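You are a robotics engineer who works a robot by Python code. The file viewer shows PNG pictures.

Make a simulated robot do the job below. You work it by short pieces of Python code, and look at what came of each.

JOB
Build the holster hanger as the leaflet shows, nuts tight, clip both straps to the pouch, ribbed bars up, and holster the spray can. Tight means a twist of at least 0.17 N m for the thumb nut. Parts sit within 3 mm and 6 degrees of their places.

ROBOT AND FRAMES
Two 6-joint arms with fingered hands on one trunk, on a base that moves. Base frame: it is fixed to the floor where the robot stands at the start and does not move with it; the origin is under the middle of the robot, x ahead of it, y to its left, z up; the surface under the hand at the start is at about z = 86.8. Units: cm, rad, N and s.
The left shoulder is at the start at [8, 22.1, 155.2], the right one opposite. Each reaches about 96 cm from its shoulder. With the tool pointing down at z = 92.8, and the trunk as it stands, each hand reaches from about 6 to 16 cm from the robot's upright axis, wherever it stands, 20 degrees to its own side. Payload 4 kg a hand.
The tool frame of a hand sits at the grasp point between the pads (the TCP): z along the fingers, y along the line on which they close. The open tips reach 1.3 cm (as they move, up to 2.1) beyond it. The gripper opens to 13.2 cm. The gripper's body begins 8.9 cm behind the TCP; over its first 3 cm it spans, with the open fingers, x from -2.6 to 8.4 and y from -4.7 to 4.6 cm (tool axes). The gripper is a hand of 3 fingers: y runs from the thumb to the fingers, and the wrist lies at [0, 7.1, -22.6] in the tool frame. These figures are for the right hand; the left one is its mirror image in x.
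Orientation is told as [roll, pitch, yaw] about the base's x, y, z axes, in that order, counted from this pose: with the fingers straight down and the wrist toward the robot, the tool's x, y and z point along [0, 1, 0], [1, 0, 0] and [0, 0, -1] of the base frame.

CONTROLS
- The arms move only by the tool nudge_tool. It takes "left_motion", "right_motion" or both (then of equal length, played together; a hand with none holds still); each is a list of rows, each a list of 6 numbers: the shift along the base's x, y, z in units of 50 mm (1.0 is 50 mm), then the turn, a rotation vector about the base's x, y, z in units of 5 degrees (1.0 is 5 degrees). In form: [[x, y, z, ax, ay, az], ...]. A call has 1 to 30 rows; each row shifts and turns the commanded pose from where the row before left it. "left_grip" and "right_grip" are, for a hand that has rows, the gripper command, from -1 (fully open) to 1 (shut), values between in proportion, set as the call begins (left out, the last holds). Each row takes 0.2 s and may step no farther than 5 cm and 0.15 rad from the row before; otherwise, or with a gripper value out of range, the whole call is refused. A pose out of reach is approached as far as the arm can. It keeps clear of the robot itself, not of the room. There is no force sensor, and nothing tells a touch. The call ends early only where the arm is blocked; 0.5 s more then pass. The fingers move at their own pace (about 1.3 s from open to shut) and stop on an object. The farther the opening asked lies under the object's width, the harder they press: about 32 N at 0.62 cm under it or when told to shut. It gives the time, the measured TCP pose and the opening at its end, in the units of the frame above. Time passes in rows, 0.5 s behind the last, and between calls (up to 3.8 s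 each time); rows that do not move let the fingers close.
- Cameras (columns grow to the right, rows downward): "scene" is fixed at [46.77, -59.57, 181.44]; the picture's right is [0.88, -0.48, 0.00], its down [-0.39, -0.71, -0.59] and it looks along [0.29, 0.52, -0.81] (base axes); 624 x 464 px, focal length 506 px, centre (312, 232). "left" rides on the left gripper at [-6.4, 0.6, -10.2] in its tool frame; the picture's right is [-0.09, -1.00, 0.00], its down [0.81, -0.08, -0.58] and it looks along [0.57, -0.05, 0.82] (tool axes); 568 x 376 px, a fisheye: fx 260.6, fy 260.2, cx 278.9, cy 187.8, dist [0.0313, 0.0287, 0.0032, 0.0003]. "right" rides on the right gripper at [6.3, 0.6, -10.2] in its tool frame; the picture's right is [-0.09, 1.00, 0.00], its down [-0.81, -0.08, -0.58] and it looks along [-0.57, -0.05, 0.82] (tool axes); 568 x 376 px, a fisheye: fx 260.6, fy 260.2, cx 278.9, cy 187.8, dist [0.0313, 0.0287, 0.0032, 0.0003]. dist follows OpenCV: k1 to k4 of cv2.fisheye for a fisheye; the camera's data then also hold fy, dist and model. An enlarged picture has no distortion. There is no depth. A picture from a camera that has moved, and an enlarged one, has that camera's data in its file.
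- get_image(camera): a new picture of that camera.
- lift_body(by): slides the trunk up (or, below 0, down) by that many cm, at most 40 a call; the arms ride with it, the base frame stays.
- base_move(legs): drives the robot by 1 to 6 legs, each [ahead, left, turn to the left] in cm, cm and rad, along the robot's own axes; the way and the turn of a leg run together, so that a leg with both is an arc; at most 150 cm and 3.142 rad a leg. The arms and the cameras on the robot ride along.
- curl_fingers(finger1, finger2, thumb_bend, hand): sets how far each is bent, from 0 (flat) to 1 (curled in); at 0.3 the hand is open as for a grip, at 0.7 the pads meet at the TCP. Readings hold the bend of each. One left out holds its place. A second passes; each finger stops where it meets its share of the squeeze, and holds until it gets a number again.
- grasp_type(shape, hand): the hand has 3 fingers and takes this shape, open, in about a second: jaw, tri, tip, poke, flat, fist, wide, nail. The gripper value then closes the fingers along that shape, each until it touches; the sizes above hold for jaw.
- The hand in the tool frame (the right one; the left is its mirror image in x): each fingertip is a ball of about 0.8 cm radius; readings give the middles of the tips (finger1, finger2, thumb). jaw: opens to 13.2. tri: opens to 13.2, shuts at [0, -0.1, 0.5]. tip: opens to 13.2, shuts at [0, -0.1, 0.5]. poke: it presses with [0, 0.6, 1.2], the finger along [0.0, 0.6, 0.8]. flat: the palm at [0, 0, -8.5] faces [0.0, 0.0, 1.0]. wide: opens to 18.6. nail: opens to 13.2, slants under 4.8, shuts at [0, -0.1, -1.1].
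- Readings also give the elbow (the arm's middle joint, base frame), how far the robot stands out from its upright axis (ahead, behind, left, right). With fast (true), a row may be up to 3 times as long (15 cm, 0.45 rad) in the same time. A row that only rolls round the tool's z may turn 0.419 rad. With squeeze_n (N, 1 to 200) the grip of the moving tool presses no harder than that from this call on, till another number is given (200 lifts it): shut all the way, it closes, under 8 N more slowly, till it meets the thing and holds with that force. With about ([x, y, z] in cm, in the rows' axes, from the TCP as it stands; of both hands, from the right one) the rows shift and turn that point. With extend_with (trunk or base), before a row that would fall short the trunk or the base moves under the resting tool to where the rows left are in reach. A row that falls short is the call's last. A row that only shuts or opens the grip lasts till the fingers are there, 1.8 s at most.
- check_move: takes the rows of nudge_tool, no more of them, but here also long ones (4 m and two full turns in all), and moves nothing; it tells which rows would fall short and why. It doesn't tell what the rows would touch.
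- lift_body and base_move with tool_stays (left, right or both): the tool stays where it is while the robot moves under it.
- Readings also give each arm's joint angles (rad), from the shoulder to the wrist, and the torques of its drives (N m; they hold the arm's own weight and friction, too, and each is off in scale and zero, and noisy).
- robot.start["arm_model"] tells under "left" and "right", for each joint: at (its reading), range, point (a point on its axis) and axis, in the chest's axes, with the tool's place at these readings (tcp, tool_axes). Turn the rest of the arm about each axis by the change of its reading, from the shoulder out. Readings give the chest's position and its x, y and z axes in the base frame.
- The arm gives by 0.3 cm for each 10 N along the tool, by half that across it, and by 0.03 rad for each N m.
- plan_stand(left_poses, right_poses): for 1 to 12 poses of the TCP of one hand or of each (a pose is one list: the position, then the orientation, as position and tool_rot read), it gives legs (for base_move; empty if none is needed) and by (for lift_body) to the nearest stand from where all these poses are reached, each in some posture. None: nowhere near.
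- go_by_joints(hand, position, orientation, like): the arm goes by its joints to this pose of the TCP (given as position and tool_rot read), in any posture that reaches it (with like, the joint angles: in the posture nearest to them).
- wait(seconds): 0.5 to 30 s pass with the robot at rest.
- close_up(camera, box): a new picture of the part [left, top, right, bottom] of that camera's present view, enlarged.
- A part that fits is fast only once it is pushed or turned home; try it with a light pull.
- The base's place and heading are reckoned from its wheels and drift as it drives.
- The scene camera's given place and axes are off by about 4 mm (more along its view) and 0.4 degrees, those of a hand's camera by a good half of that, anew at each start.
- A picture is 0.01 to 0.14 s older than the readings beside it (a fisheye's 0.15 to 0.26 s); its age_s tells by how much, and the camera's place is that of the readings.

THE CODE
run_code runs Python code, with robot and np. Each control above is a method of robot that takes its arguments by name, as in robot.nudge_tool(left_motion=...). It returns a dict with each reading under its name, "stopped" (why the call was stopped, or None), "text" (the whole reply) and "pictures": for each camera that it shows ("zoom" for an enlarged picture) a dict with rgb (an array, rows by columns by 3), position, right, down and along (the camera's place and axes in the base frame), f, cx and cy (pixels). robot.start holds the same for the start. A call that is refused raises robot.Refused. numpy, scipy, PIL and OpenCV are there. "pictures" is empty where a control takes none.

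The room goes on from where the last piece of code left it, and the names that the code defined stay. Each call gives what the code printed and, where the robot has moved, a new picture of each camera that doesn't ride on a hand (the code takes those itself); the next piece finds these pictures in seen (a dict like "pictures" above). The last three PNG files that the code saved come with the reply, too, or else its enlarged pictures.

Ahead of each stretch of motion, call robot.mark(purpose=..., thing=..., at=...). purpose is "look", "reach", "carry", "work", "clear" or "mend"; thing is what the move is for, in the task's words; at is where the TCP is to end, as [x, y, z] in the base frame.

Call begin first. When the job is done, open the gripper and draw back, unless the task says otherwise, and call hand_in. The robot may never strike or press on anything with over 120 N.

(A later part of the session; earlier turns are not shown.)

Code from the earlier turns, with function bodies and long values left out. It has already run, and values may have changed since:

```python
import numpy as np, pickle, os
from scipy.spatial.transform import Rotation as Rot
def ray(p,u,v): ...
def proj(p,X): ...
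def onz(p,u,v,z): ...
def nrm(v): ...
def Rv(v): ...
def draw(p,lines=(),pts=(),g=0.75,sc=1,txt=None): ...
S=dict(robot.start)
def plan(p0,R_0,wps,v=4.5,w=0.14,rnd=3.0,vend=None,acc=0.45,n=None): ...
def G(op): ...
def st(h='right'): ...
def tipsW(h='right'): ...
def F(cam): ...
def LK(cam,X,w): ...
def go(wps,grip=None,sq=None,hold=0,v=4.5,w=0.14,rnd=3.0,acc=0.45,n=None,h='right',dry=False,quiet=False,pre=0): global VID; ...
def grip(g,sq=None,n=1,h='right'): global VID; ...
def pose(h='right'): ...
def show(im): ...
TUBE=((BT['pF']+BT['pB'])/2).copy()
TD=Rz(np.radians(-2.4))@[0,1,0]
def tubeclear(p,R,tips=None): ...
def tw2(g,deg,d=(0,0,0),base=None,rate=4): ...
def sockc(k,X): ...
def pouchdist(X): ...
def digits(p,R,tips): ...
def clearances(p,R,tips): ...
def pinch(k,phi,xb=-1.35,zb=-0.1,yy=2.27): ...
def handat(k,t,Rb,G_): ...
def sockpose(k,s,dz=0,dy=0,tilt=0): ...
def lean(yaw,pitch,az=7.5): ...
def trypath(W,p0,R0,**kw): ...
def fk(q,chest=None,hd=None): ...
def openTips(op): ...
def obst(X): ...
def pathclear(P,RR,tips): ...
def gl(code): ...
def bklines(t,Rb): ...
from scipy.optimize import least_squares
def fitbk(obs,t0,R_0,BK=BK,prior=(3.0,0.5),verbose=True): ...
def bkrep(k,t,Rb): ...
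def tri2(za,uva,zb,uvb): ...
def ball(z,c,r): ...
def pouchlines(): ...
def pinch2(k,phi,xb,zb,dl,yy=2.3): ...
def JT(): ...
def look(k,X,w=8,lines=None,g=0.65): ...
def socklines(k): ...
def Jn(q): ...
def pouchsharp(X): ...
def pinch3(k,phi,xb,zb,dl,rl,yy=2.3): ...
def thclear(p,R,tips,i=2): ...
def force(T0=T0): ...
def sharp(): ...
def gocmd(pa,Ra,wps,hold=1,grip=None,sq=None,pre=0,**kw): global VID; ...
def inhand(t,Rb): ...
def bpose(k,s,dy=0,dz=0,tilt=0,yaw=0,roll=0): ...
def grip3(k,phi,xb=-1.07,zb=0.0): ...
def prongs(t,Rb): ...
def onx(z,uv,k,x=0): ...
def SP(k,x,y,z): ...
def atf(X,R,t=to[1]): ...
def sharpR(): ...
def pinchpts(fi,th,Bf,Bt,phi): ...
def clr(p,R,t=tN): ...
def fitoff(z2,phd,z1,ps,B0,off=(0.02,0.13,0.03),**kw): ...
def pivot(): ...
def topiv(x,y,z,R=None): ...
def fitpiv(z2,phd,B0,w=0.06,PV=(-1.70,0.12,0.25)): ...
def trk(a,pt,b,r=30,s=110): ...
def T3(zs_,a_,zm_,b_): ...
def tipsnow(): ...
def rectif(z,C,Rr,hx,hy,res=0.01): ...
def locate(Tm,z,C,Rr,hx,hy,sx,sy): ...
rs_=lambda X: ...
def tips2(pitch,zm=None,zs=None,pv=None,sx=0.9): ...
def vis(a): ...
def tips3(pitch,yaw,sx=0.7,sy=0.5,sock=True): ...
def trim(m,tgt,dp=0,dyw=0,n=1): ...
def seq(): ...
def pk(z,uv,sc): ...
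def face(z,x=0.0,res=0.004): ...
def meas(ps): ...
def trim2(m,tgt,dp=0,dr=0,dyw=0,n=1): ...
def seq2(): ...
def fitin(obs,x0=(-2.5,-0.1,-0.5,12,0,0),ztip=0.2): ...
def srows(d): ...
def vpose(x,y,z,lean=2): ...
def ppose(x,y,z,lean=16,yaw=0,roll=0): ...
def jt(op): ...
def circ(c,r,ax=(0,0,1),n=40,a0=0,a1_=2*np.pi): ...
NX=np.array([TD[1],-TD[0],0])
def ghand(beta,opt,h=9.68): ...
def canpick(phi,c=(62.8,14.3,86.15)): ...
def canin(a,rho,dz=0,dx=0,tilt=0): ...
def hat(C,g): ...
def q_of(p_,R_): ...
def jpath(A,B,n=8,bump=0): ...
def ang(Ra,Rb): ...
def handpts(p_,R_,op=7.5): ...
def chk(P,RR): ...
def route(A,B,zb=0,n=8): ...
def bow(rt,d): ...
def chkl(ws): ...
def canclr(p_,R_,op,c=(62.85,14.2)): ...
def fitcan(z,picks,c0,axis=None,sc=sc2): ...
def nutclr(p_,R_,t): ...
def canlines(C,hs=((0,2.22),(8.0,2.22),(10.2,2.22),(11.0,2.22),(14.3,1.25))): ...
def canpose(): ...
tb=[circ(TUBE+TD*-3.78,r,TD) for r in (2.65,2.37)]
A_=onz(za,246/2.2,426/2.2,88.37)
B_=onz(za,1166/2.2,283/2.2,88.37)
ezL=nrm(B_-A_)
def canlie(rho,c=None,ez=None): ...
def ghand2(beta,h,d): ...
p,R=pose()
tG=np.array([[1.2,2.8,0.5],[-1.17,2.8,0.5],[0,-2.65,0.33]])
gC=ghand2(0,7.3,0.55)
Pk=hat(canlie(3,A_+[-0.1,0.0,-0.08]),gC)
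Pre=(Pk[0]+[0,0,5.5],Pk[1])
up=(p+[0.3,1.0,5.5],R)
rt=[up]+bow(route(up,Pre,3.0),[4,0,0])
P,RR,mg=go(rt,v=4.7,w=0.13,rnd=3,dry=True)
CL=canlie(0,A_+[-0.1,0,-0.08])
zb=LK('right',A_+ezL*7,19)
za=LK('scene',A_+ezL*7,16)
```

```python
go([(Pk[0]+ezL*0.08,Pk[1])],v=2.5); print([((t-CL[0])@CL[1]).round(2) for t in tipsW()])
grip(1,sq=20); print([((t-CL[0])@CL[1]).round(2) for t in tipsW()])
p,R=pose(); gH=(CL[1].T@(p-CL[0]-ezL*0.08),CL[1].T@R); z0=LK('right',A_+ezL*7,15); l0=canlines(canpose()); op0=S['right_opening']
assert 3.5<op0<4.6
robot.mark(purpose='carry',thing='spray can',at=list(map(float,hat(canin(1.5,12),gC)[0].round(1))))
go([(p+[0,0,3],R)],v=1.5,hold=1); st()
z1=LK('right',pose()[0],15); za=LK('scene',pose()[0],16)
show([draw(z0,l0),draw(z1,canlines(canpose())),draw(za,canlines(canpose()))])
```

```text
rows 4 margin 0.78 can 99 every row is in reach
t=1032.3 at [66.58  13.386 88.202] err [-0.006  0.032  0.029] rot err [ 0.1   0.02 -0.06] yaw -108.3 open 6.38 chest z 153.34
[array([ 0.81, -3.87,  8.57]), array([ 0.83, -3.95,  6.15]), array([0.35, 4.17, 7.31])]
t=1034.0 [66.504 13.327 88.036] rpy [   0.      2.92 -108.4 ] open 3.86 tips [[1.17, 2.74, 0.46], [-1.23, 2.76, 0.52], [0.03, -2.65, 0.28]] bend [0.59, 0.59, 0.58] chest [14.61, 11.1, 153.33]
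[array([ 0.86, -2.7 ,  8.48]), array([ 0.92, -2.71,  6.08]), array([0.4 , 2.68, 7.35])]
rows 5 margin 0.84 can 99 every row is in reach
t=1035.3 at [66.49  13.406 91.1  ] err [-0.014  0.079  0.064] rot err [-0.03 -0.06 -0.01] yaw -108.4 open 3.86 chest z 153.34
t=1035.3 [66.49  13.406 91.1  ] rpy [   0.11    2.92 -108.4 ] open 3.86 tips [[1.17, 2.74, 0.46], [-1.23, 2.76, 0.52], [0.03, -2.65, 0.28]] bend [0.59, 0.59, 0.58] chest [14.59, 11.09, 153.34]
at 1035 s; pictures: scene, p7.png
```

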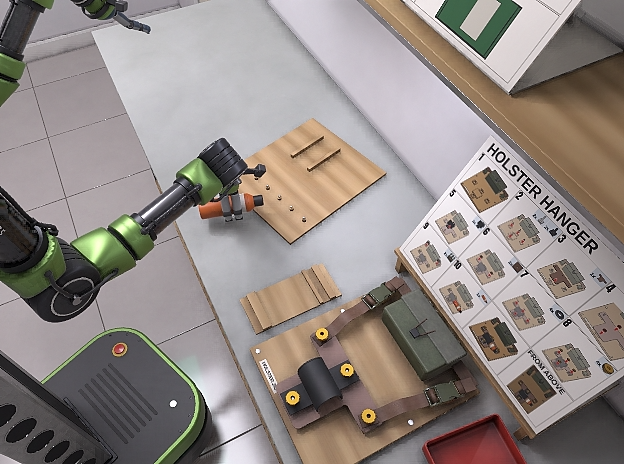

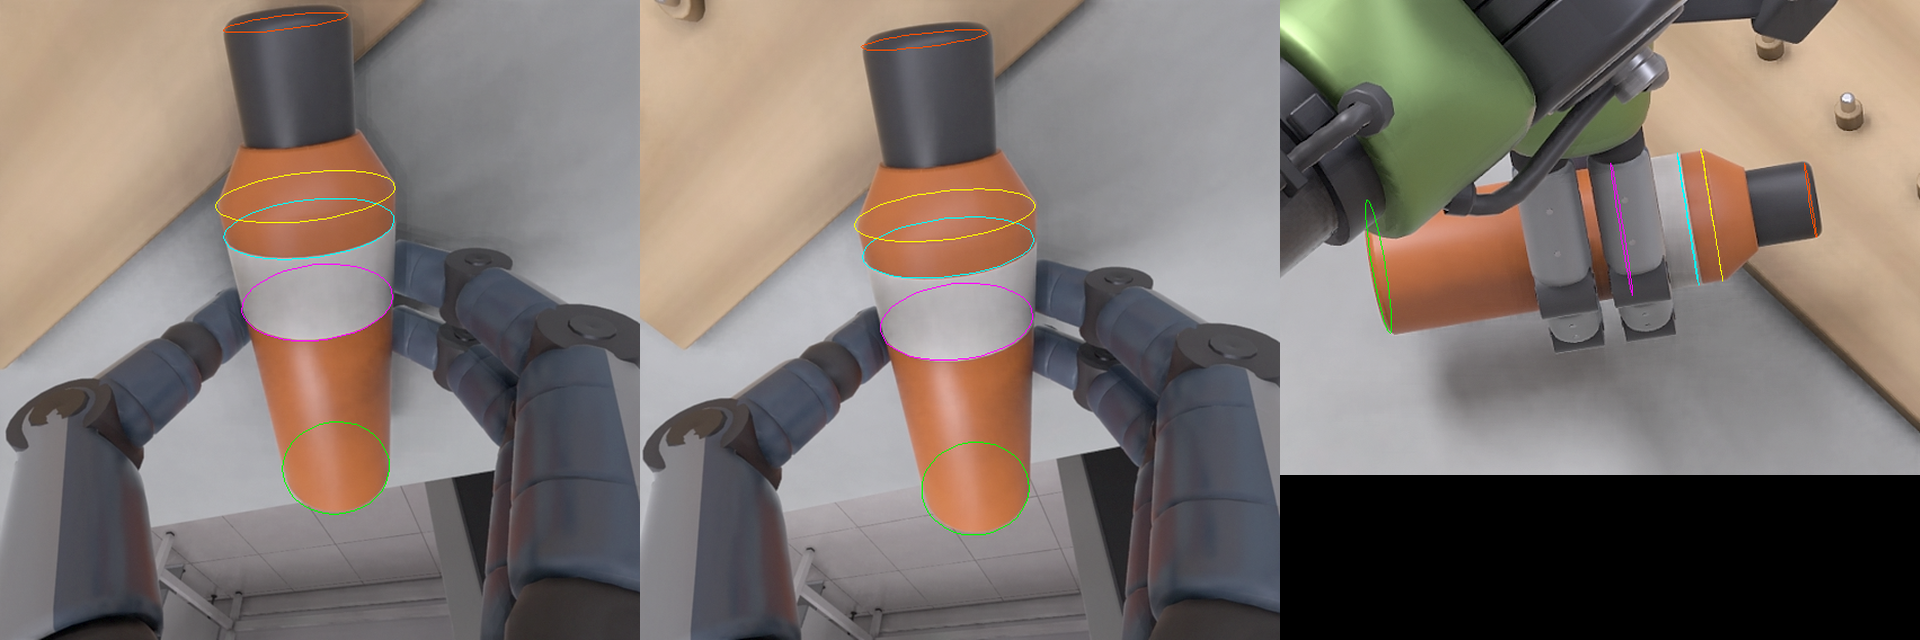

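```python
p,R=pose(); chest=np.array(S['chest position']); tG=np.array(S['right_fingertips']); print(gH[0],np.degrees(Rot.from_matrix(gH[1]@gC[1].T).as_rotvec()))
for rho in (10,14,20,24,28):
    print(rho,'nut',[nutclr(*hat(canin(a,rho),gH),tG).min().round(2) for a in (-4.6,-3.5,-2.5,-1.7,-0.8,0,0.8,1.4)],'low',min(c_[2]-r_ for d_ in digits(*hat(canin(1.4,rho),gH),tG) for c_,r_ in d_).round(2),'tube',round(tubeclear(*hat(canin(1.4,rho),gH),tG),2),q_of(*hat(canin(-4.6,rho),gH)).round(2))
RHO=24
In=hat(canin(-5.4,RHO,dz=1.3),gH); Lf=(p+[0.5,-1,5],R); Ab=(In[0]+[0,-0.9,6],In[1])
cw=[Lf]+bow(route(Lf,Ab,3.0),[3,0,0])+[In]
P,RR,mg=go(cw,v=[3]+[4.0]*8+[2.5],w=0.11,rnd=2.5,acc=0.35,dry=True)
for p_,R_ in zip(P,RR.as_matrix()):
    Rc_=R_@gH[1].T; t=p_-Rc_@gH[0]; e=t+Rc_[:,2]*14.4; print(p_.round(1),'bottom',t.round(1),'cap',e.round(1),'hand low %.1f'%min(x[2]-r_ for x,r_ in handpts(p_,R_,3.9)))
```

```text
[0.254 0.015 7.231] [0.122 0.02  2.974]
10 nut [np.float64(1.46), np.float64(0.67), np.float64(0.15), np.float64(-0.03), np.float64(0.09), np.float64(0.45), np.float64(0.96), np.float64(1.4)] low 88.55 tube -0.04 [ 1.38  0.14  0.    1.37  0.86 -1.08  1.89]
14 nut [np.float64(1.55), np.float64(0.77), np.float64(0.28), np.float64(0.12), np.float64(0.22), np.float64(0.55), np.float64(1.05), np.float64(1.5)] low 88.38 tube -0.06 [ 1.41  0.12  0.    1.37  0.95 -1.07  1.82]
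20 nut [np.float64(1.67), np.float64(0.9), np.float64(0.42), np.float64(0.26), np.float64(0.37), np.float64(0.69), np.float64(1.18), np.float64(1.62)] low 88.13 tube -0.06 [ 1.45  0.1   0.    1.34  1.1  -1.06  1.7 ]
24 nut [np.float64(1.74), np.float64(0.99), np.float64(0.53), np.float64(0.39), np.float64(0.48), np.float64(0.79), np.float64(1.26), np.float64(1.69)] low 87.98 tube -0.06 [ 1.48  0.1   0.    1.32  1.19 -1.07  1.62]
28 nut [np.float64(1.83), np.float64(1.11), np.float64(0.67), np.float64(0.53), np.float64(0.62), np.float64(0.91), np.float64(1.36), np.float64(1.77)] low 87.84 tube -0.08 [ 1.5   0.09  0.    1.29  1.29 -1.08  1.53]
rows 21 margin 0.38 can 99 every row is in reach
[66.5 13.4 91.1] bottom [59.6 15.7 91.3] cap [73.3 11.1 91.4] hand low 89.6
[66.6 13.2 92. ] bottom [59.7 15.5 92.3] cap [73.4 11.  92.3] hand low 90.5
[66.8 12.8 93.9] bottom [59.9 15.1 94.2] cap [73.6 10.6 94.2] hand low 92.4
[67.1 10.9 96.3] bottom [60.3 13.4 96.5] cap [73.8  8.5 96.5] hand low 94.7
[67.4  7.1 97.1] bottom [60.8 10.1 97.4] cap [74.   4.1 97.3] hand low 95.4
[67.7  3.2 97.8] bottom [61.4  6.7 98.1] cap [74.  -0.3 98. ] hand low 96.0
[67.9 -0.7 98.4] bottom [61.9  3.3 98.7] cap [73.9 -4.7 98.6] hand low 96.6
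[68.1 -4.6 98.9] bottom [62.4 -0.1 99.3] cap [73.7 -9.1 99.1] hand low 97.1
[68.1 -8.5 99.4] bottom [62.8 -3.6 99.7] cap [ 73.3 -13.4  99.5] hand low 97.4
[ 68.1 -12.4  99.7] bottom [ 63.2  -7.1 100. ] cap [ 72.8 -17.8  99.8] hand low 97.7
[ 67.9 -16.4  99.9] bottom [ 63.5 -10.6 100.3] cap [ 72.1 -22.1 100.1] hand low 97.8
[ 67.5 -20.3 100. ] bottom [ 63.6 -14.2 100.3] cap [ 71.3 -26.4 100.1] hand low 97.8
[ 67.1 -24.2  99.9] bottom [ 63.7 -17.8 100.3] cap [ 70.3 -30.7 100.1] hand low 97.7
[ 66.5 -28.1  99.7] bottom [ 63.7 -21.5 100. ] cap [ 69.1 -34.8  99.9] hand low 97.4
[ 65.8 -32.   99.5] bottom [ 63.6 -25.1  99.8] cap [ 67.8 -38.9  99.6] hand low 97.1
[ 65.1 -35.9  99.1] bottom [ 63.5 -28.8  99.4] cap [ 66.4 -42.9  99.3] hand low 96.7
[ 64.3 -39.7  98.7] bottom [ 63.3 -32.5  98.9] cap [ 65.  -46.8  98.9] hand low 96.2
[ 63.4 -43.5  98.2] bottom [ 63.1 -36.3  98.4] cap [ 63.5 -50.7  98.4] hand low 95.6
[ 62.8 -46.   96.6] bottom [ 63.  -38.8  96.8] cap [ 62.4 -53.2  96.8] hand low 94.0
[ 62.7 -45.8  94.2] bottom [ 62.9 -38.6  94.4] cap [ 62.3 -53.   94.4] hand low 91.6
[ 62.7 -45.6  92.6] bottom [ 62.9 -38.4  92.8] cap [ 62.3 -52.7  92.8] hand low 90.0
[ 62.7 -45.5  91.8] bottom [ 62.9 -38.2  92.1] cap [ 62.3 -52.6  92.1] hand low 89.2
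at 1035 s; pictures: scene
```

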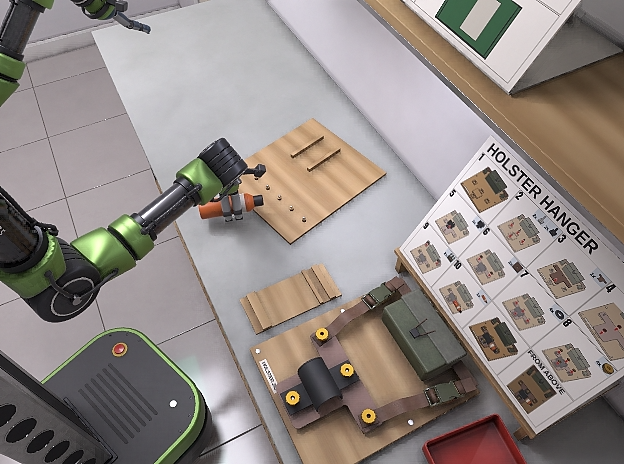

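```python
RHO=22
In=hat(canin(-5.4,RHO,dz=1.0),gH); Ab=(In[0]+[0,-0.9,6.3],In[1])
cw=[Lf]+bow(route(Lf,Ab,3.0),[3,0,0])+[In]
go(cw,v=[3]+[4.0]*8+[2.5],w=0.11,rnd=2.5,acc=0.35,hold=1); st()
C1=canpose()
za=LK('scene',[62.8,-39,92],12); zb=LK('right',[62.8,-40,92],13)
show([draw(za,canlines(C1)+tb),draw(zb,canlines(C1)+tb)]); show([draw(za),draw(zb)])
```

```text
rows 22 margin 0.39 can 99 every row is in reach
t=1040.8 at [ 62.778 -45.498  91.582] err [ 0.038 -0.027  0.052] rot err [-0.13  0.36  0.14] yaw 177.7 open 3.86 chest z 153.36
t=1040.8 [ 62.778 -45.498  91.582] rpy [  0.11  24.64 177.73] open 3.86 tips [[1.17, 2.74, 0.46], [-1.23, 2.76, 0.52], [-0.03, -2.5, 0.32]] bend [0.59, 0.59, 0.58] chest [14.7, 10.86, 153.36]
at 1041 s; pictures: scene, p8.png, p9.png
```

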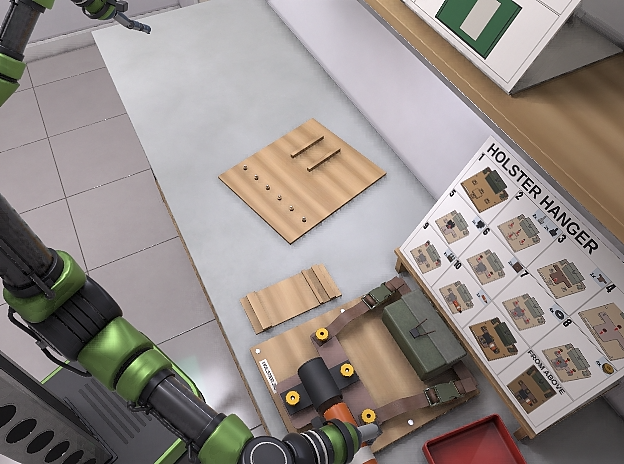

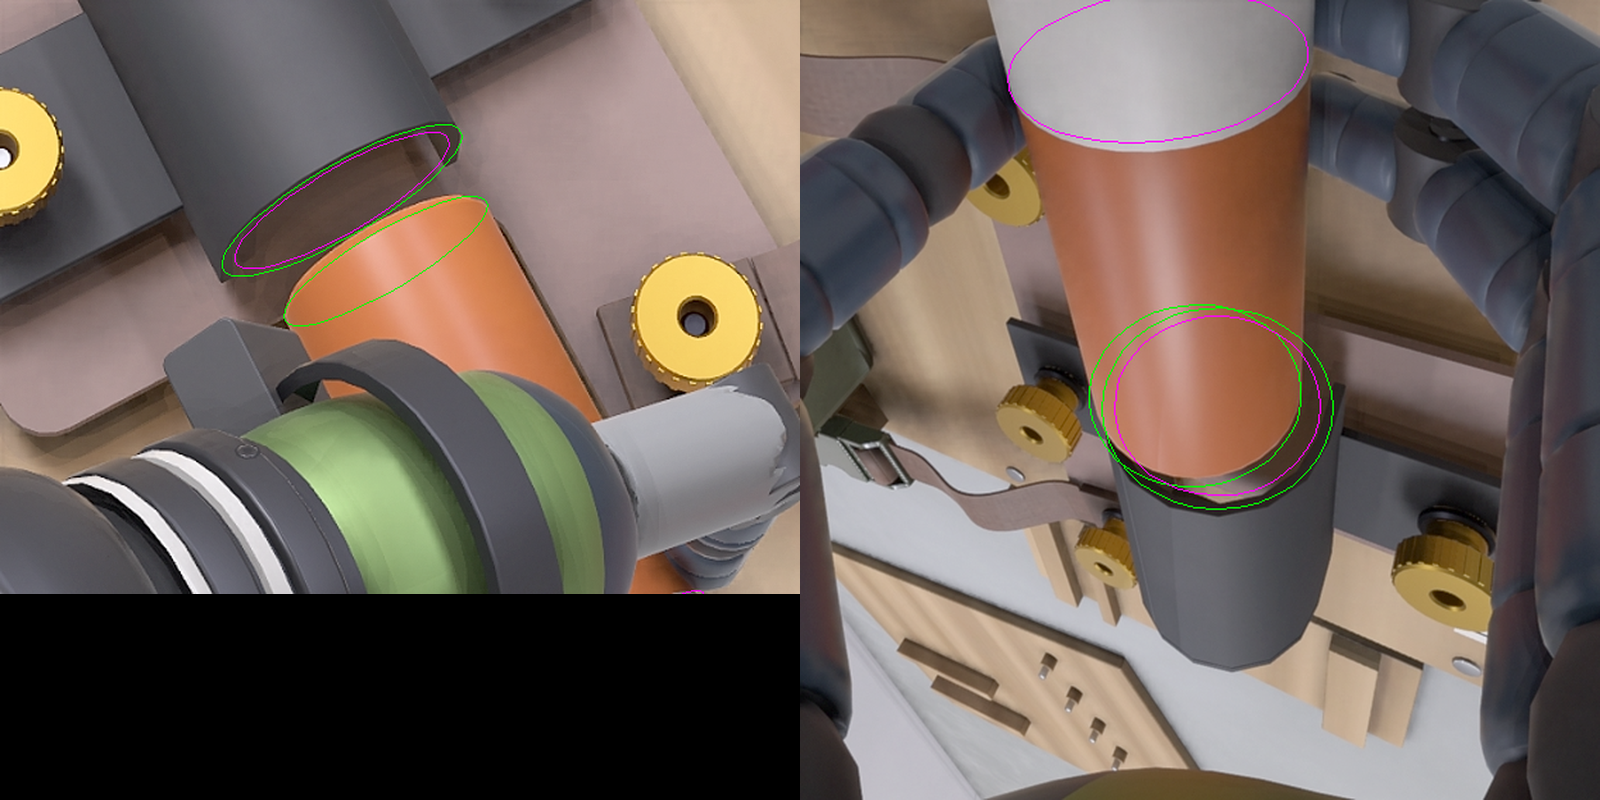

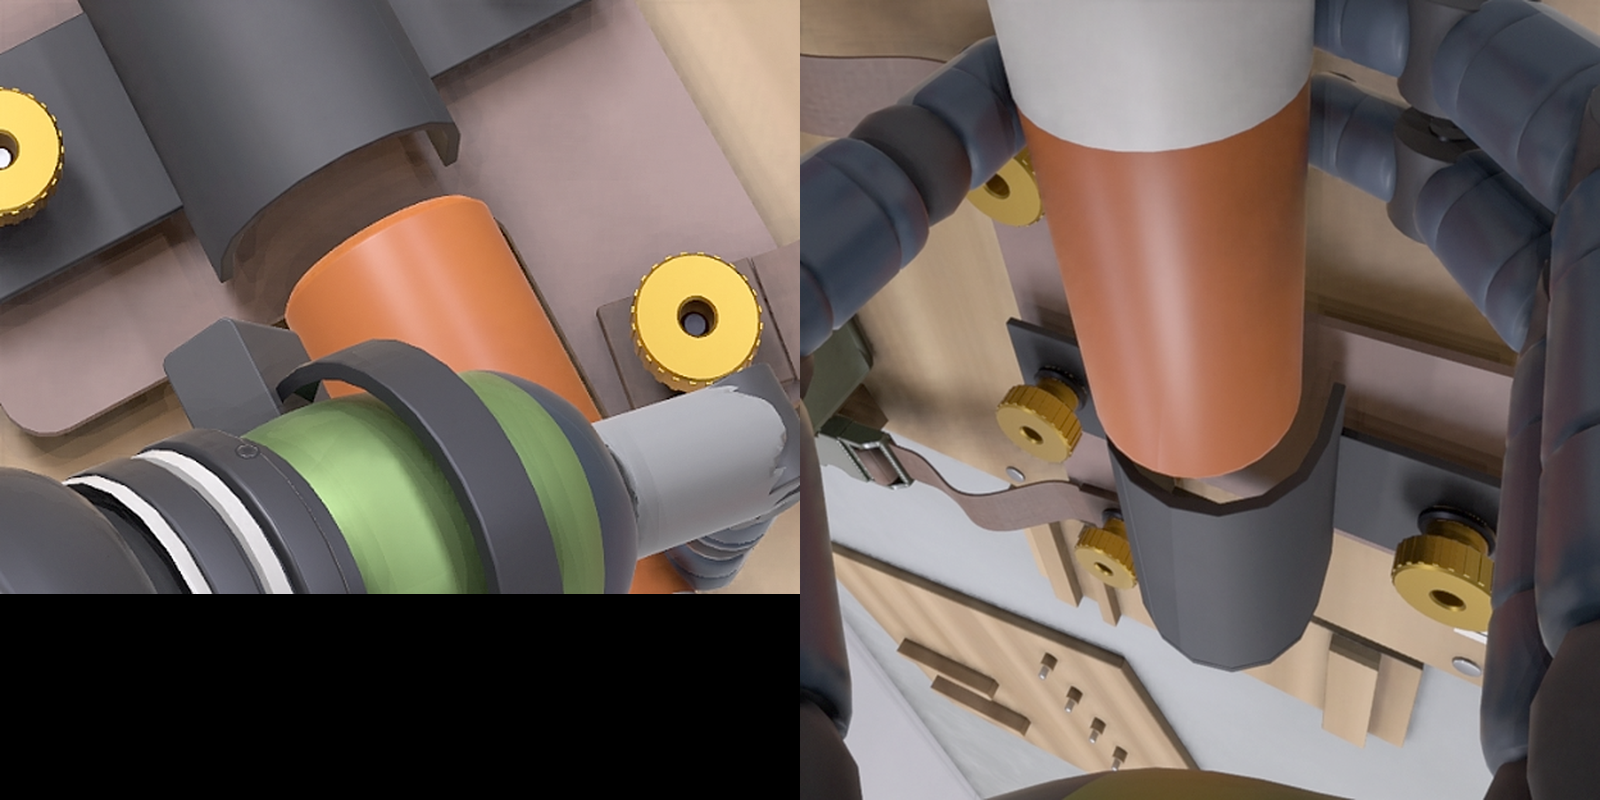

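```python
za=LK('scene',[62.9,-37.6,91.5],7.5); zb=LK('right',[62.9,-37,91.2],8); zc=LK('right',pose()[0]+[0,-1,0],15)
show(draw(za,g=0.55,sc=2)); show(draw(zb,g=0.5,sc=2)); show(draw(zc,canlines(C1),sc=2))
```

```text
at 1041 s; pictures: p10.png, p11.png, p0.png
```

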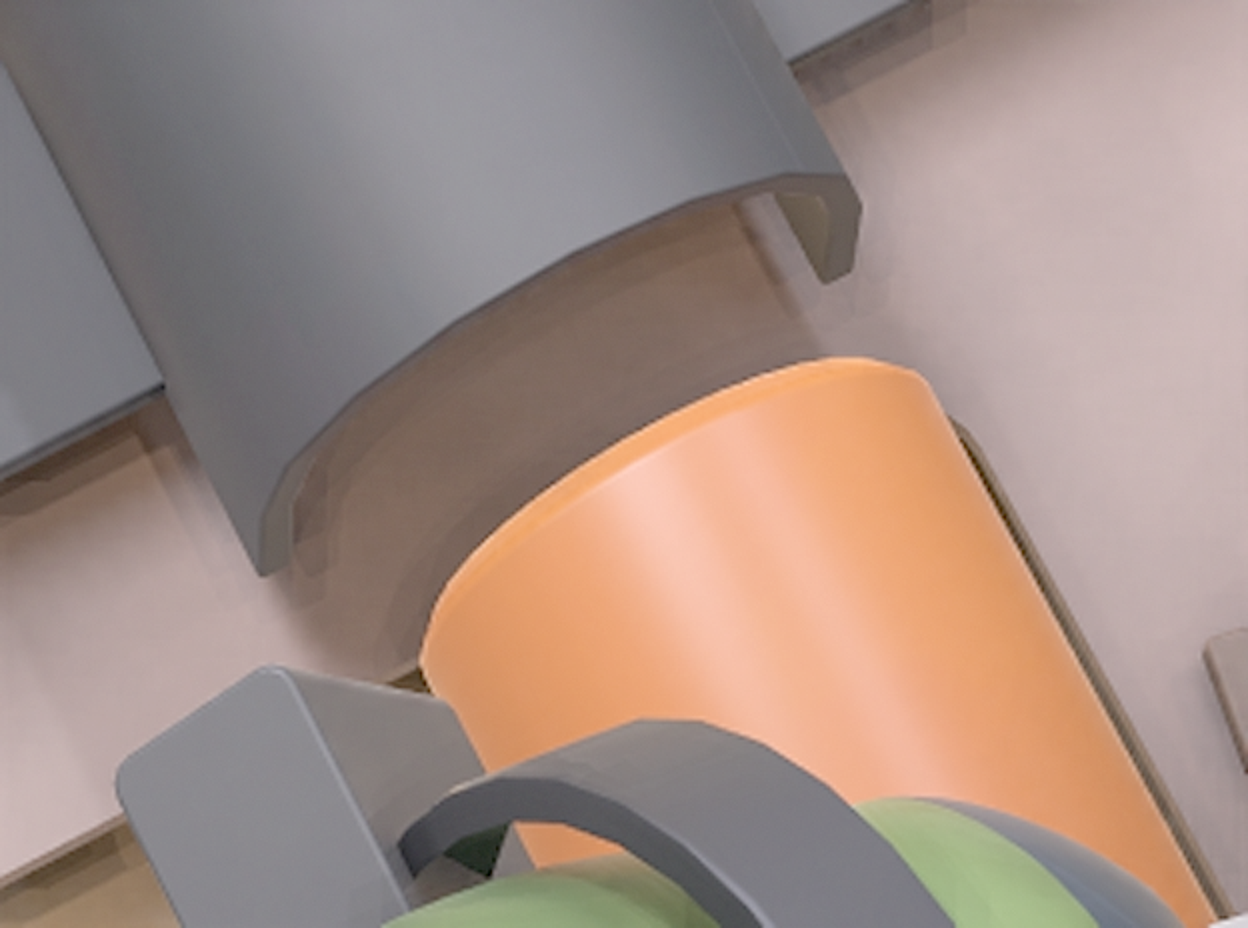

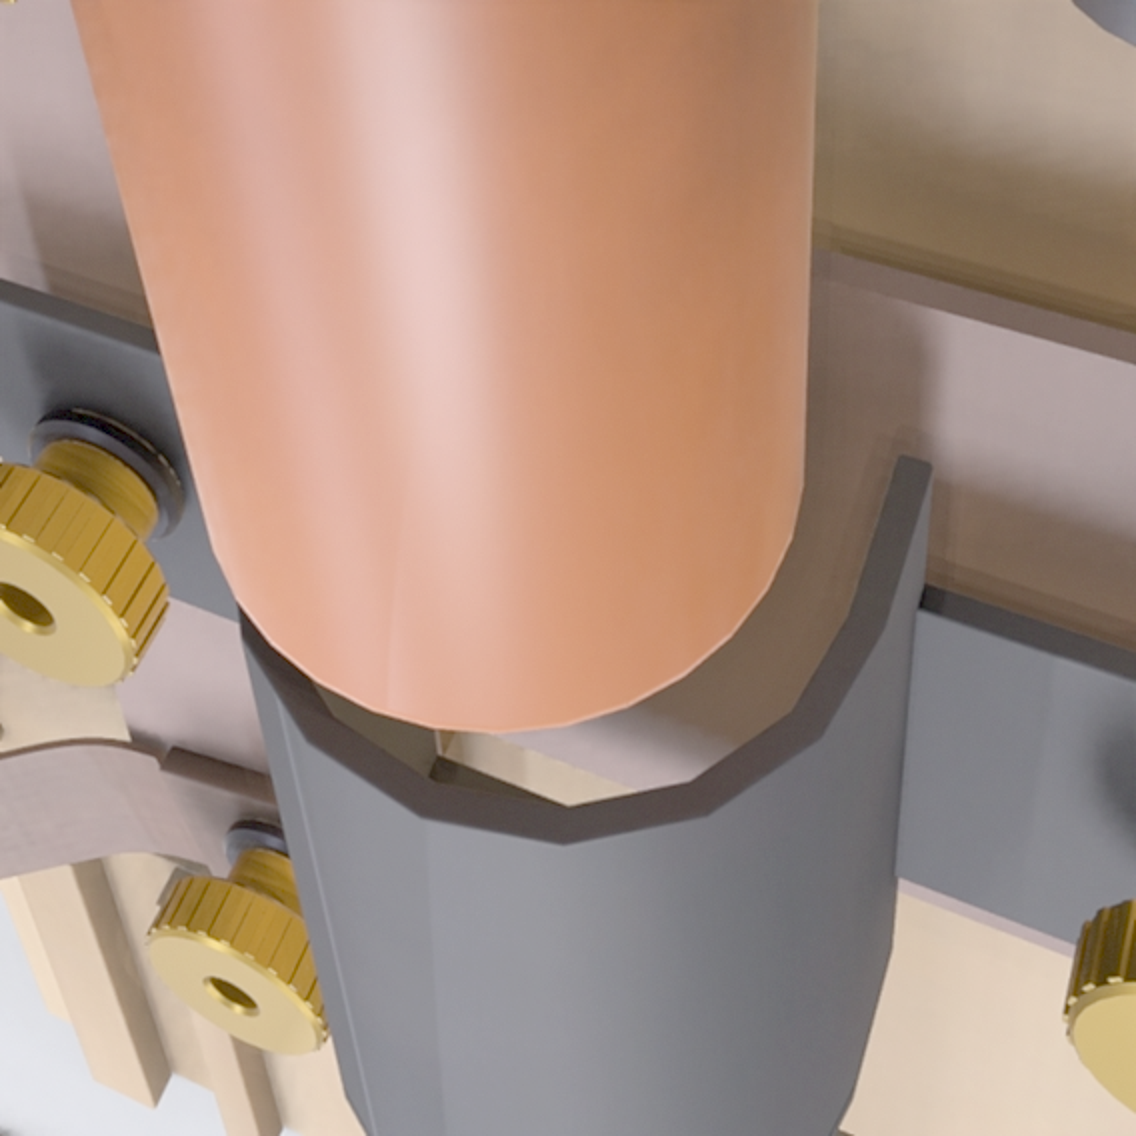

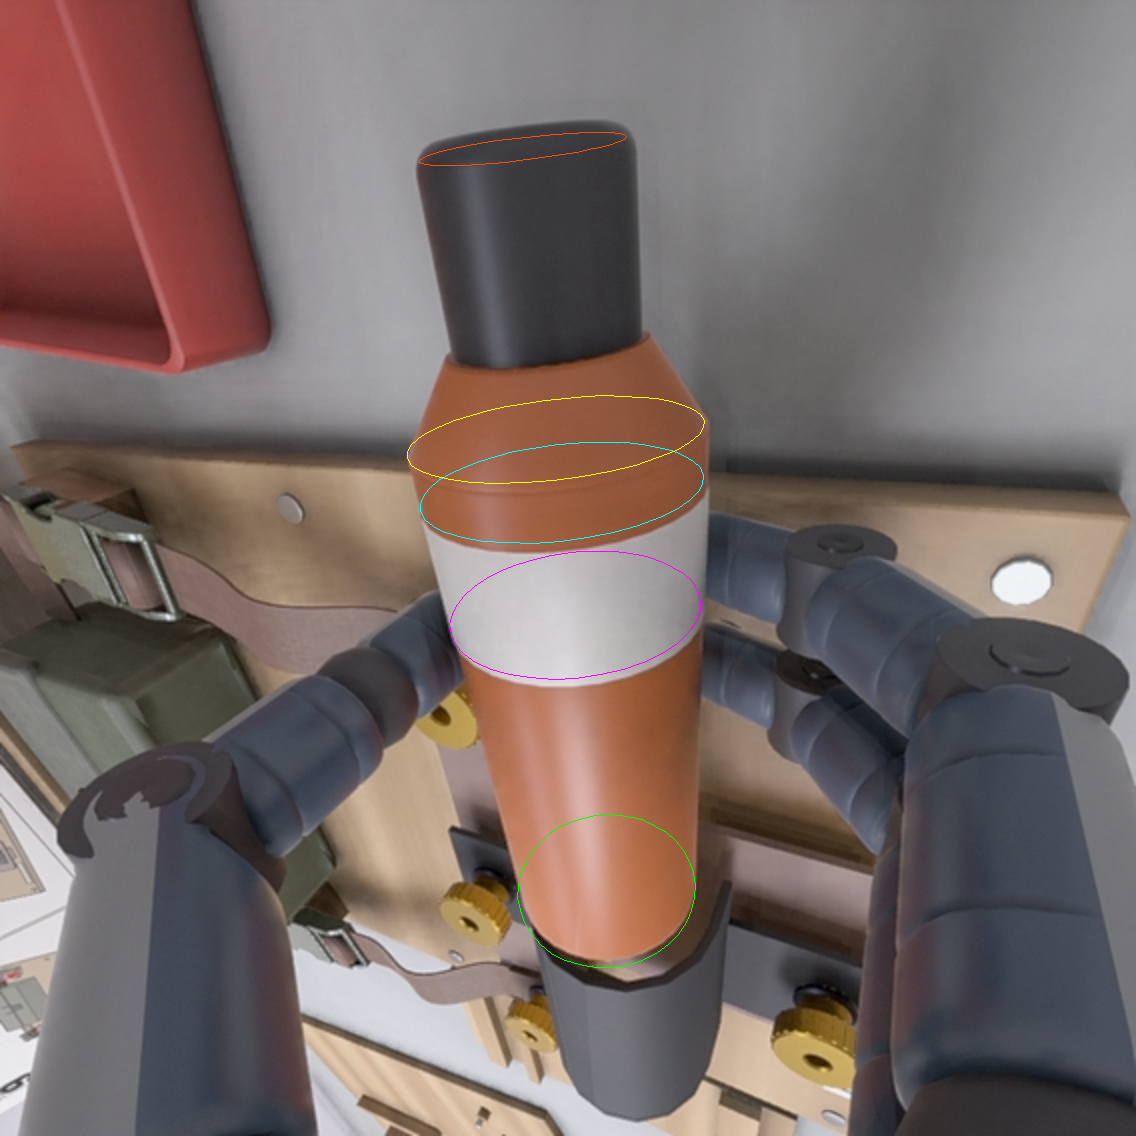

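```python
def tubec(X): d=np.array(X)-TUBE; return np.array([d@NX,d@TD,d[2]])
def onplane(z,uv,a):
    d=np.ravel(ray(z,*uv))[-3:]; o=np.array(z['position']); t=(a-(o-TUBE)@TD)/(d@TD); return tubec(o+t*d)
inn=[(899,455),(850,612),(792,712),(690,782),(568,806),(432,778),(325,712)]; out=[(932,463),(885,628),(820,738),(706,815),(566,843),(420,815),(305,740),(242,640)]
for a in (-3.75,):
    print('inner',[onplane(zb,np.array(u)/2,a)[[0,2]].round(2).tolist() for u in inn]); print('outer',[onplane(zb,np.array(u)/2,a)[[0,2]].round(2).tolist() for u in out])
for n_,us,uh in (('wall foot out',(262,576),(932,463)),('wall foot in',(291,563),(899,455))):
    X1,X2=tri2(za,np.array(us)/2,zb,np.array(uh)/2); print(n_,tubec(X1).round(2),tubec(X2).round(2))
print('scene +x wall foot',onplane(za,np.array((826,283))/2,-3.72).round(2),onplane(za,np.array((853,271))/2,-3.72).round(2),'-x',onplane(za,np.array((262,576))/2,-3.72).round(2),onplane(za,np.array((291,563))/2,-3.72).round(2))
def fitcan2(obs,C):
    def mk(x): return C[0]+x[:3],Rv(NX*x[3]+np.array([0,0,1.0])*x[4])@C[1]
    def rs(x):
        t,Rc_=mk(x); o=[]
        for z,sc,picks in obs:
            for (h,r),uvs in picks.items():
                U=proj(z,circ(t+Rc_[:,2]*h,r,Rc_[:,2],n=1500)); dist=np.linalg.norm(t+Rc_[:,2]*h-z['position'])
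                for uv in uvs: o.append(np.linalg.norm(U-np.array(uv)/sc,axis=1).min()*dist/z['f']/0.03)
        return np.r_[o,x[:3]/0.4,x[3:]/0.1]
    s_=least_squares(rs,np.full(5,0.003),x_scale=[0.1,0.1,0.1,0.01,0.01],jac='3-point',diff_step=None); print(s_.fun.round(1)); return mk(s_.x)
obs=[(zb,2,{(0.2,2.22):[(213,548),(240,602),(310,678),(400,720),(495,732),(600,714),(690,670),(733,635),(792,540),(804,485)]}),
     (zc,2,{(8.02,2.22):[(462,655),(510,681),(560,687),(650,670),(700,632)],(10.22,2.22):[(425,522),(510,552),(620,535),(708,492)],(14.2,1.28):[(417,168),(635,140)]})]
C2=fitcan2(obs,C1)
for C_ in (C1,C2): print('bottom',tubec(C_[0]).round(2),'grip',tubec(C_[0]+C_[1][:,2]*7.3).round(2),'cap',tubec(C_[0]+C_[1][:,2]*14.4).round(2))
show([draw(za,canlines(C2,((0.2,2.22),(0,2.05)))),draw(zc,canlines(C2,((0.2,2.22),(8.02,2.22),(10.22,2.22),(11.0,2.22),(14.2,1.28))))])
```

```text
inner [[-2.39, -1.38], [-2.4, 0.11], [-2.22, 1.04], [-1.71, 1.81], [-0.97, 2.3], [0.01, 2.48], [0.96, 2.31]]
outer [[-2.66, -1.4], [-2.68, 0.15], [-2.47, 1.16], [-1.89, 2.0], [-1.05, 2.55], [-0.02, 2.76], [1.0, 2.56], [1.82, 2.03]]
wall foot out [-2.61 -3.69 -1.44] [-2.65 -3.68 -1.44]
wall foot in [-2.36 -3.71 -1.4 ] [-2.39 -3.71 -1.41]
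scene +x wall foot [ 2.39 -3.72 -1.4 ] [ 2.63 -3.72 -1.46] -x [-2.62 -3.72 -1.31] [-2.37 -3.72 -1.37]
[ 1.2  1.   0.4  0.6  0.3  0.2  0.2  0.1  0.7  1.1  0.3  0.4  0.5  1.   1.1  0.4  0.4  2.9  0.3  0.2  0.2  0.  -0.1 -0.3 -0.3 -0.2]
bottom [ 0.02 -5.42  0.97] grip [  0.04 -12.72   0.99] cap [  0.06 -19.82   1.01]
bottom [ 0.04 -5.47  0.84] grip [ -0.06 -12.76   1.08] cap [ -0.15 -19.86   1.32]
at 1041 s; pictures: p1.png
```

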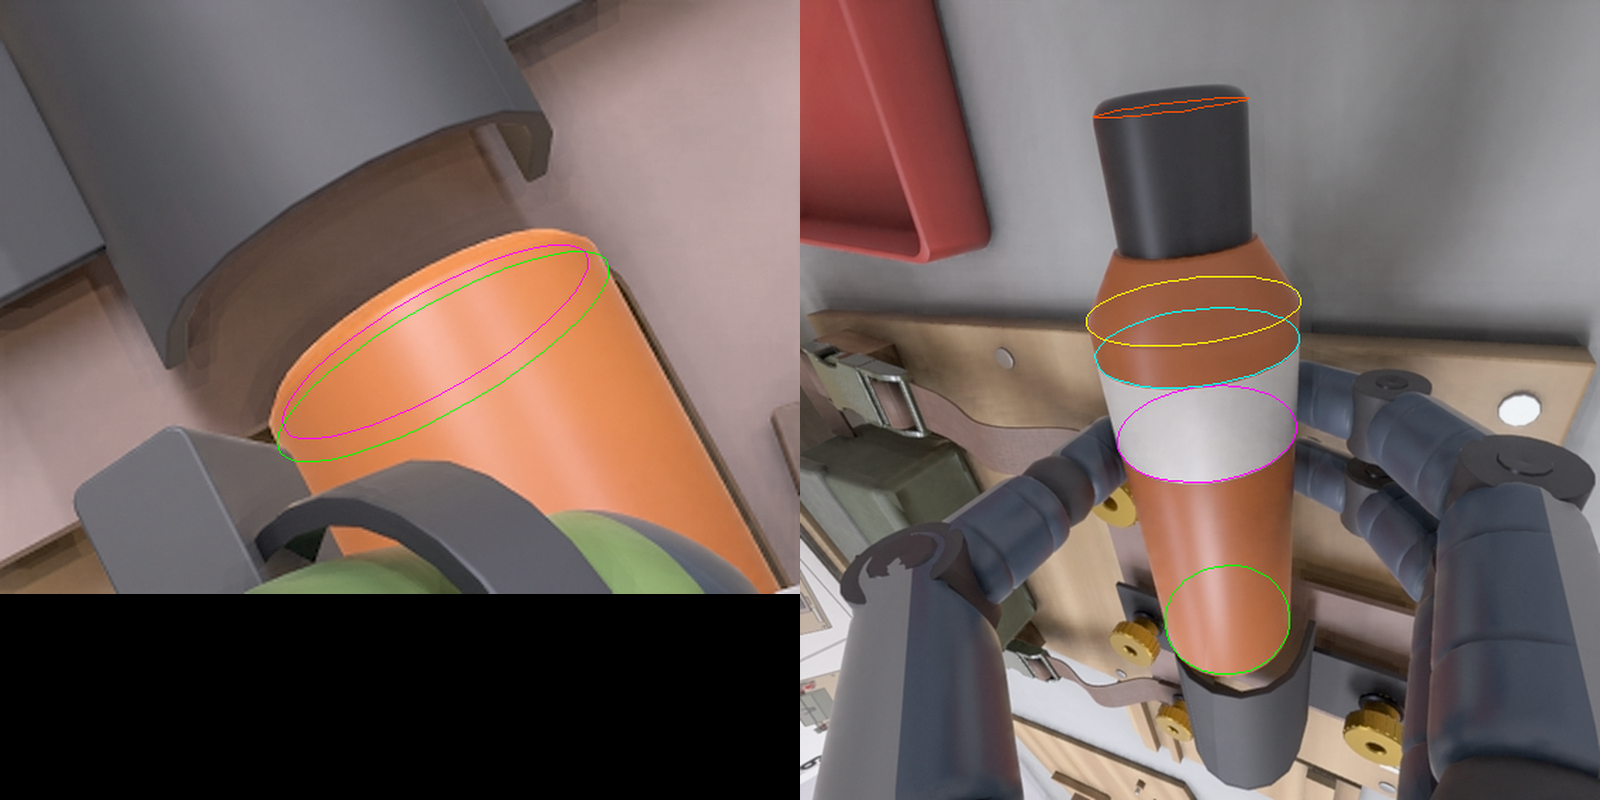

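```python
zz=dict(za); zz['position']=np.array(za['position'])-NX*0.04
obs=[(zb,2,{(0.08,2.22):[(213,548),(240,602),(310,678),(400,720),(495,732),(600,714),(690,670),(733,635),(792,540),(804,485)]}),
     (zc,2,{(8.09,2.22):[(462,655),(510,681),(560,687),(650,670),(700,632)],(10.27,2.22):[(425,522),(510,552),(620,535),(708,492)],(14.25,1.28):[(417,168),(635,140)]}),
     (zz,2,{(0.08,2.22):[(421,660),(560,507),(700,422),(830,373),(926,383)]})]
C2=fitcan2(obs,C1); C_=C2; print('bottom',tubec(C_[0]).round(2),'grip',tubec(C_[0]+C_[1][:,2]*7.3).round(2),'cap',tubec(C_[0]+C_[1][:,2]*14.4).round(2))
show([draw(zz,canlines(C2,((0.08,2.22),(-0.1,2.05))),g=0.55),draw(zb,canlines(C2,((0.08,2.22),))+[circ(TUBE+TD*-3.72+[0,0,0.08],2.36,TD)],g=0.5)])
# plate top in the hand camera's terms: its front edge, seen in both cameras
print('plate edge',[onplane(zb,np.array(u)/2,-5.15).round(2) for u in ((900,292),(1100,350))],[tubec(onz(za,u/2,v/2,88.54)).round(2) for u,v in ((0,878),(120,817),(415,668))])
```

```text
[ 0.1  0.2  0.5  0.2  0.4  1.   0.9  0.6  0.8  1.   0.8  0.6  0.6  1.2  1.3  0.5  0.9  4.1  0.1  0.9  1.2  2.5  2.3  2.6  2.1  2.1  0.1  0.1 -0.6 -0.4 -0.2]
bottom [ 0.07 -5.4   0.75] grip [ -0.04 -12.69   1.05] cap [ -0.15 -19.78   1.33]
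plate edge [array([-2.23, -5.15, -1.83]), array([-3.76, -5.15, -1.81])] [array([-5.34, -4.57, -2.28]), array([-4.31, -4.59, -2.28]), array([-1.75, -4.64, -2.28])]
at 1041 s; pictures: p2.png
```

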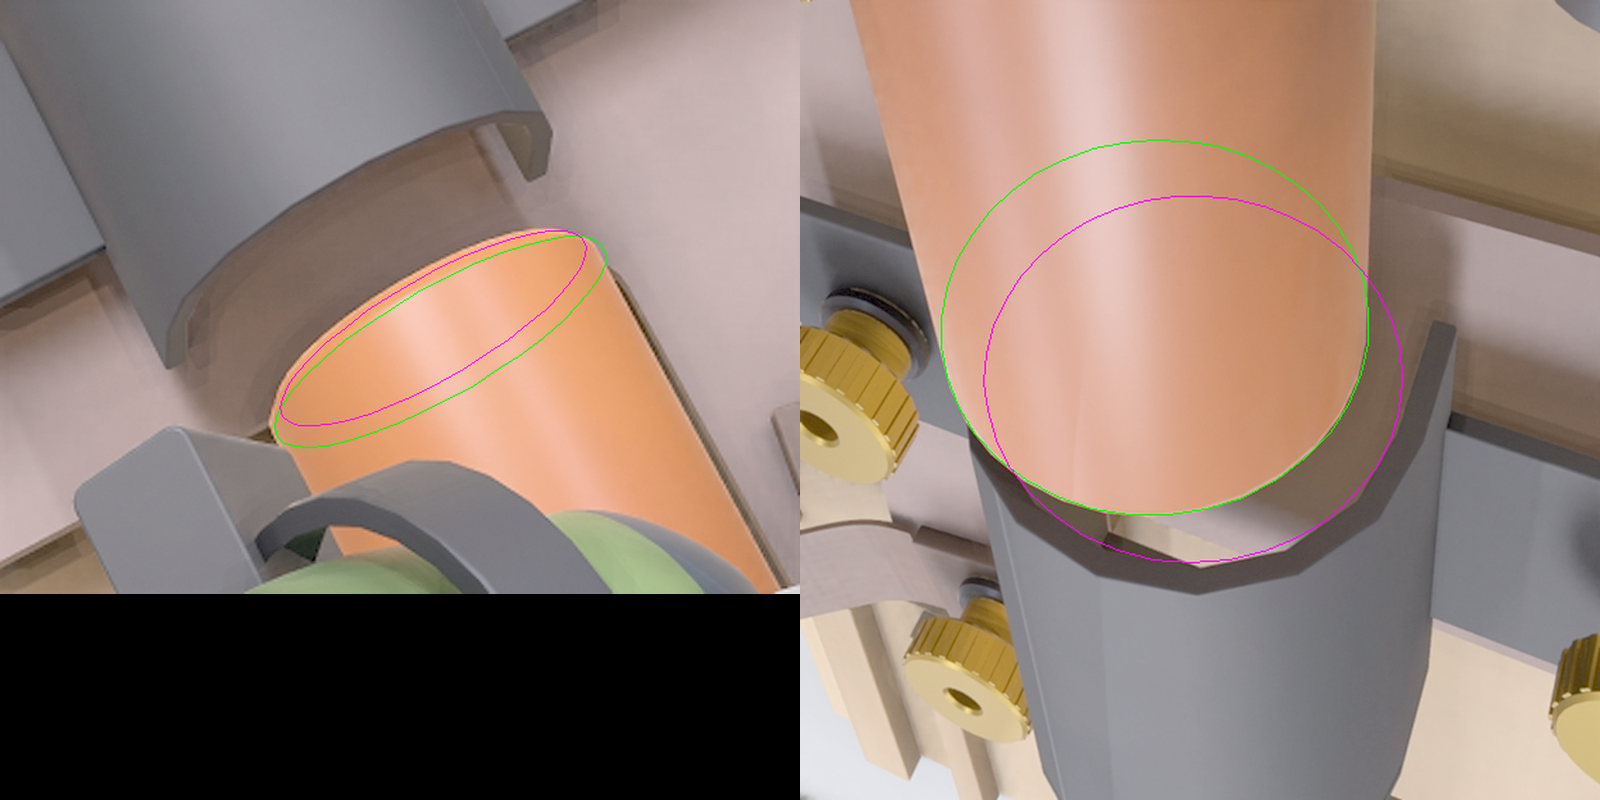

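```python
import inspect
p,R=pose(); gH=(C2[1].T@(p-C2[0]), C2[1].T@R)
print(gH)
```

```text
(array([0.333, 0.074, 7.252]), array([[ 0.042,  0.052,  0.998],
       [ 0.   , -0.999,  0.052],
       [ 0.999, -0.002, -0.042]]))
at 1041 s; pictures: none, as the robot has not moved
```

```python
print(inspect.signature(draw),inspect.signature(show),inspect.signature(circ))
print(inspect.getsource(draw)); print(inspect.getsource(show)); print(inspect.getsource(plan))
C=canpose(); print(tubec(C[0]), C[1].round(3), TUBE, NX, TD)
z1=LK('right',C[0]+TD*1.0,9); z2=LK('scene',C[0]-TD*2,26)
show(z1,'a.png') if False else None
from PIL import Image
Image.fromarray(z1['rgb']).save('a.png'); Image.fromarray(z2['rgb']).save('b.png'); Image.fromarray(F('right')['rgb']).save('c.png')
```

```text
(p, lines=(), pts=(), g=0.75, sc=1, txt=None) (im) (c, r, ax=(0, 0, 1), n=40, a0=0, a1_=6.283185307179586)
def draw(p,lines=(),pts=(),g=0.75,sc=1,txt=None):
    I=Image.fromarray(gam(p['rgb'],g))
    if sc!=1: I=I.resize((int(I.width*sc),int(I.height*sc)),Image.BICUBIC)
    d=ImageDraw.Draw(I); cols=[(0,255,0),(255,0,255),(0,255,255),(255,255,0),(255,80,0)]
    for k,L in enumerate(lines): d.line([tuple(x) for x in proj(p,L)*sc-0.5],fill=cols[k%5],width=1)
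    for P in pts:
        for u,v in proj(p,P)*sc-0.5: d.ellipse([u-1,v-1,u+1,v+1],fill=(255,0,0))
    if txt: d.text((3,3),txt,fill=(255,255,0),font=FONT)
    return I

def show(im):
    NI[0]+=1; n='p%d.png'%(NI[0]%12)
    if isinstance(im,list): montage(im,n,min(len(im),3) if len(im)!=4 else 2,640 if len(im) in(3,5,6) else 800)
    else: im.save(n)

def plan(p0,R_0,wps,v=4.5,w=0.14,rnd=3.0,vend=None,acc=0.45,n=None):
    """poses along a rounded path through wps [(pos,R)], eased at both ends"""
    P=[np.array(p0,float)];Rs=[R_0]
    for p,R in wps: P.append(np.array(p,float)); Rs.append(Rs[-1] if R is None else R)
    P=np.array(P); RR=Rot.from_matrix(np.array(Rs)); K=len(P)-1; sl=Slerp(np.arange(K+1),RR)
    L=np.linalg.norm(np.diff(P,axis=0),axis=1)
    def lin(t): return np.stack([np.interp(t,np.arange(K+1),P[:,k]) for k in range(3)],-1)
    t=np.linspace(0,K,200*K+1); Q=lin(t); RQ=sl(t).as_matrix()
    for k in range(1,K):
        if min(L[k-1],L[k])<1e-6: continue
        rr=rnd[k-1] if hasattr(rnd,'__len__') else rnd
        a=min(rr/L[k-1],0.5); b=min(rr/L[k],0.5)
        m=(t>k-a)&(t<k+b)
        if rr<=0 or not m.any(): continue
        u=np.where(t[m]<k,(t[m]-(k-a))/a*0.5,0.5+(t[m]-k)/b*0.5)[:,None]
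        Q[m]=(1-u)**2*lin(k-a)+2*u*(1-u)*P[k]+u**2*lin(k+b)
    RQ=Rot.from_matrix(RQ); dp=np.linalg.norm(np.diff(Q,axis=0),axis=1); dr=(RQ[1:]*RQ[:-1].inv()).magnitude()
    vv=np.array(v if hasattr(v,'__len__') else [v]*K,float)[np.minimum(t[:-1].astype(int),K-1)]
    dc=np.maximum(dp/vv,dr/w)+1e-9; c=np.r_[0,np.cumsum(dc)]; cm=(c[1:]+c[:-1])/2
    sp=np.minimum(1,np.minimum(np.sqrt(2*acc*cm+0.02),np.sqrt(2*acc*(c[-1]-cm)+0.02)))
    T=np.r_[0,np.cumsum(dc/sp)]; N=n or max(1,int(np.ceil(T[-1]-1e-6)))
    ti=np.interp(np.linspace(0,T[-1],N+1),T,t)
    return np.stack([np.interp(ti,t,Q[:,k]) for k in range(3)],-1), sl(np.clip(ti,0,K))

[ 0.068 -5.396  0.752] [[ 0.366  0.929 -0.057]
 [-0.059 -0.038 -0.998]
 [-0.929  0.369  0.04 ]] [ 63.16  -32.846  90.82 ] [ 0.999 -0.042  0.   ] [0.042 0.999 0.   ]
at 1041 s; pictures: a.png, b.png, c.png
```

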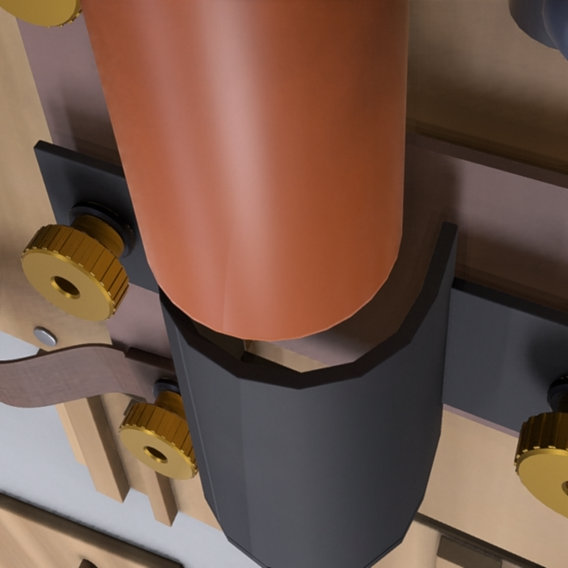

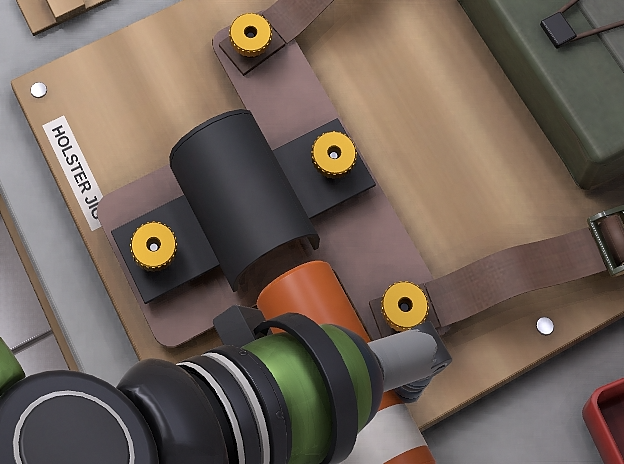

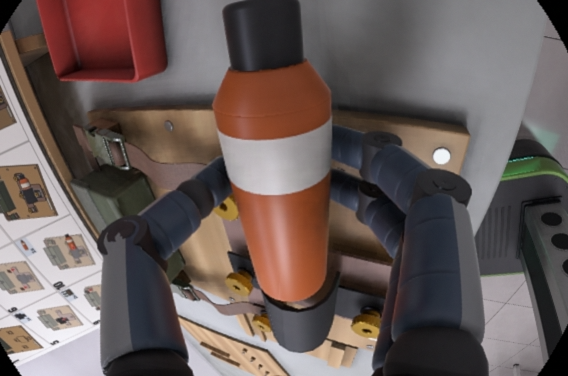

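```python
W=[hat(canin(-5.0,22,dz=0.35),gH),hat(canin(-4.15,22,dz=0.17),gH)]
print([w_[0].round(2) for w_ in W])
print([nutclr(w_[0],w_[1],S['right_fingertips']) for w_ in W])
robot.mark(purpose='carry',thing='spray can',at=W[-1][0].tolist())
T1=JT()
go(W,v=0.6,w=0.03,rnd=0.5,hold=1)
print(force(T1))
C=canpose(); print(tubec(C[0]),tubec(C[0]+C[1][:,2]*14.4))
z1=LK('right',C[0]+TD*0.5,8); z2=LK('scene',C[0],10)
draw(z1,canlines(C),sc=1.6).save('a.png'); draw(z2,canlines(C),sc=1.4).save('b.png')
```

```text
[array([ 62.84, -45.1 ,  90.83]), array([ 62.88, -44.25,  90.65])]
[array([6.3 , 5.32, 2.04]), array([5.88, 5.11, 1.36])]
rows 6 margin 0.39 can 99 every row is in reach
t=1042.2 at [ 62.773 -44.258  90.622] err [-0.102 -0.011 -0.027] rot err [ 0.2  -0.2  -0.04] yaw 177.4 open 3.86 chest z 153.36
(array([ 1.71, -0.08, -1.31]), array([ 0.21, -0.83,  0.43,  0.16,  0.18, -0.03]))
[-0.098 -4.166  0.108] [ -0.107 -18.566   0.056]
at 1042 s; pictures: scene, a.png, b.png
```

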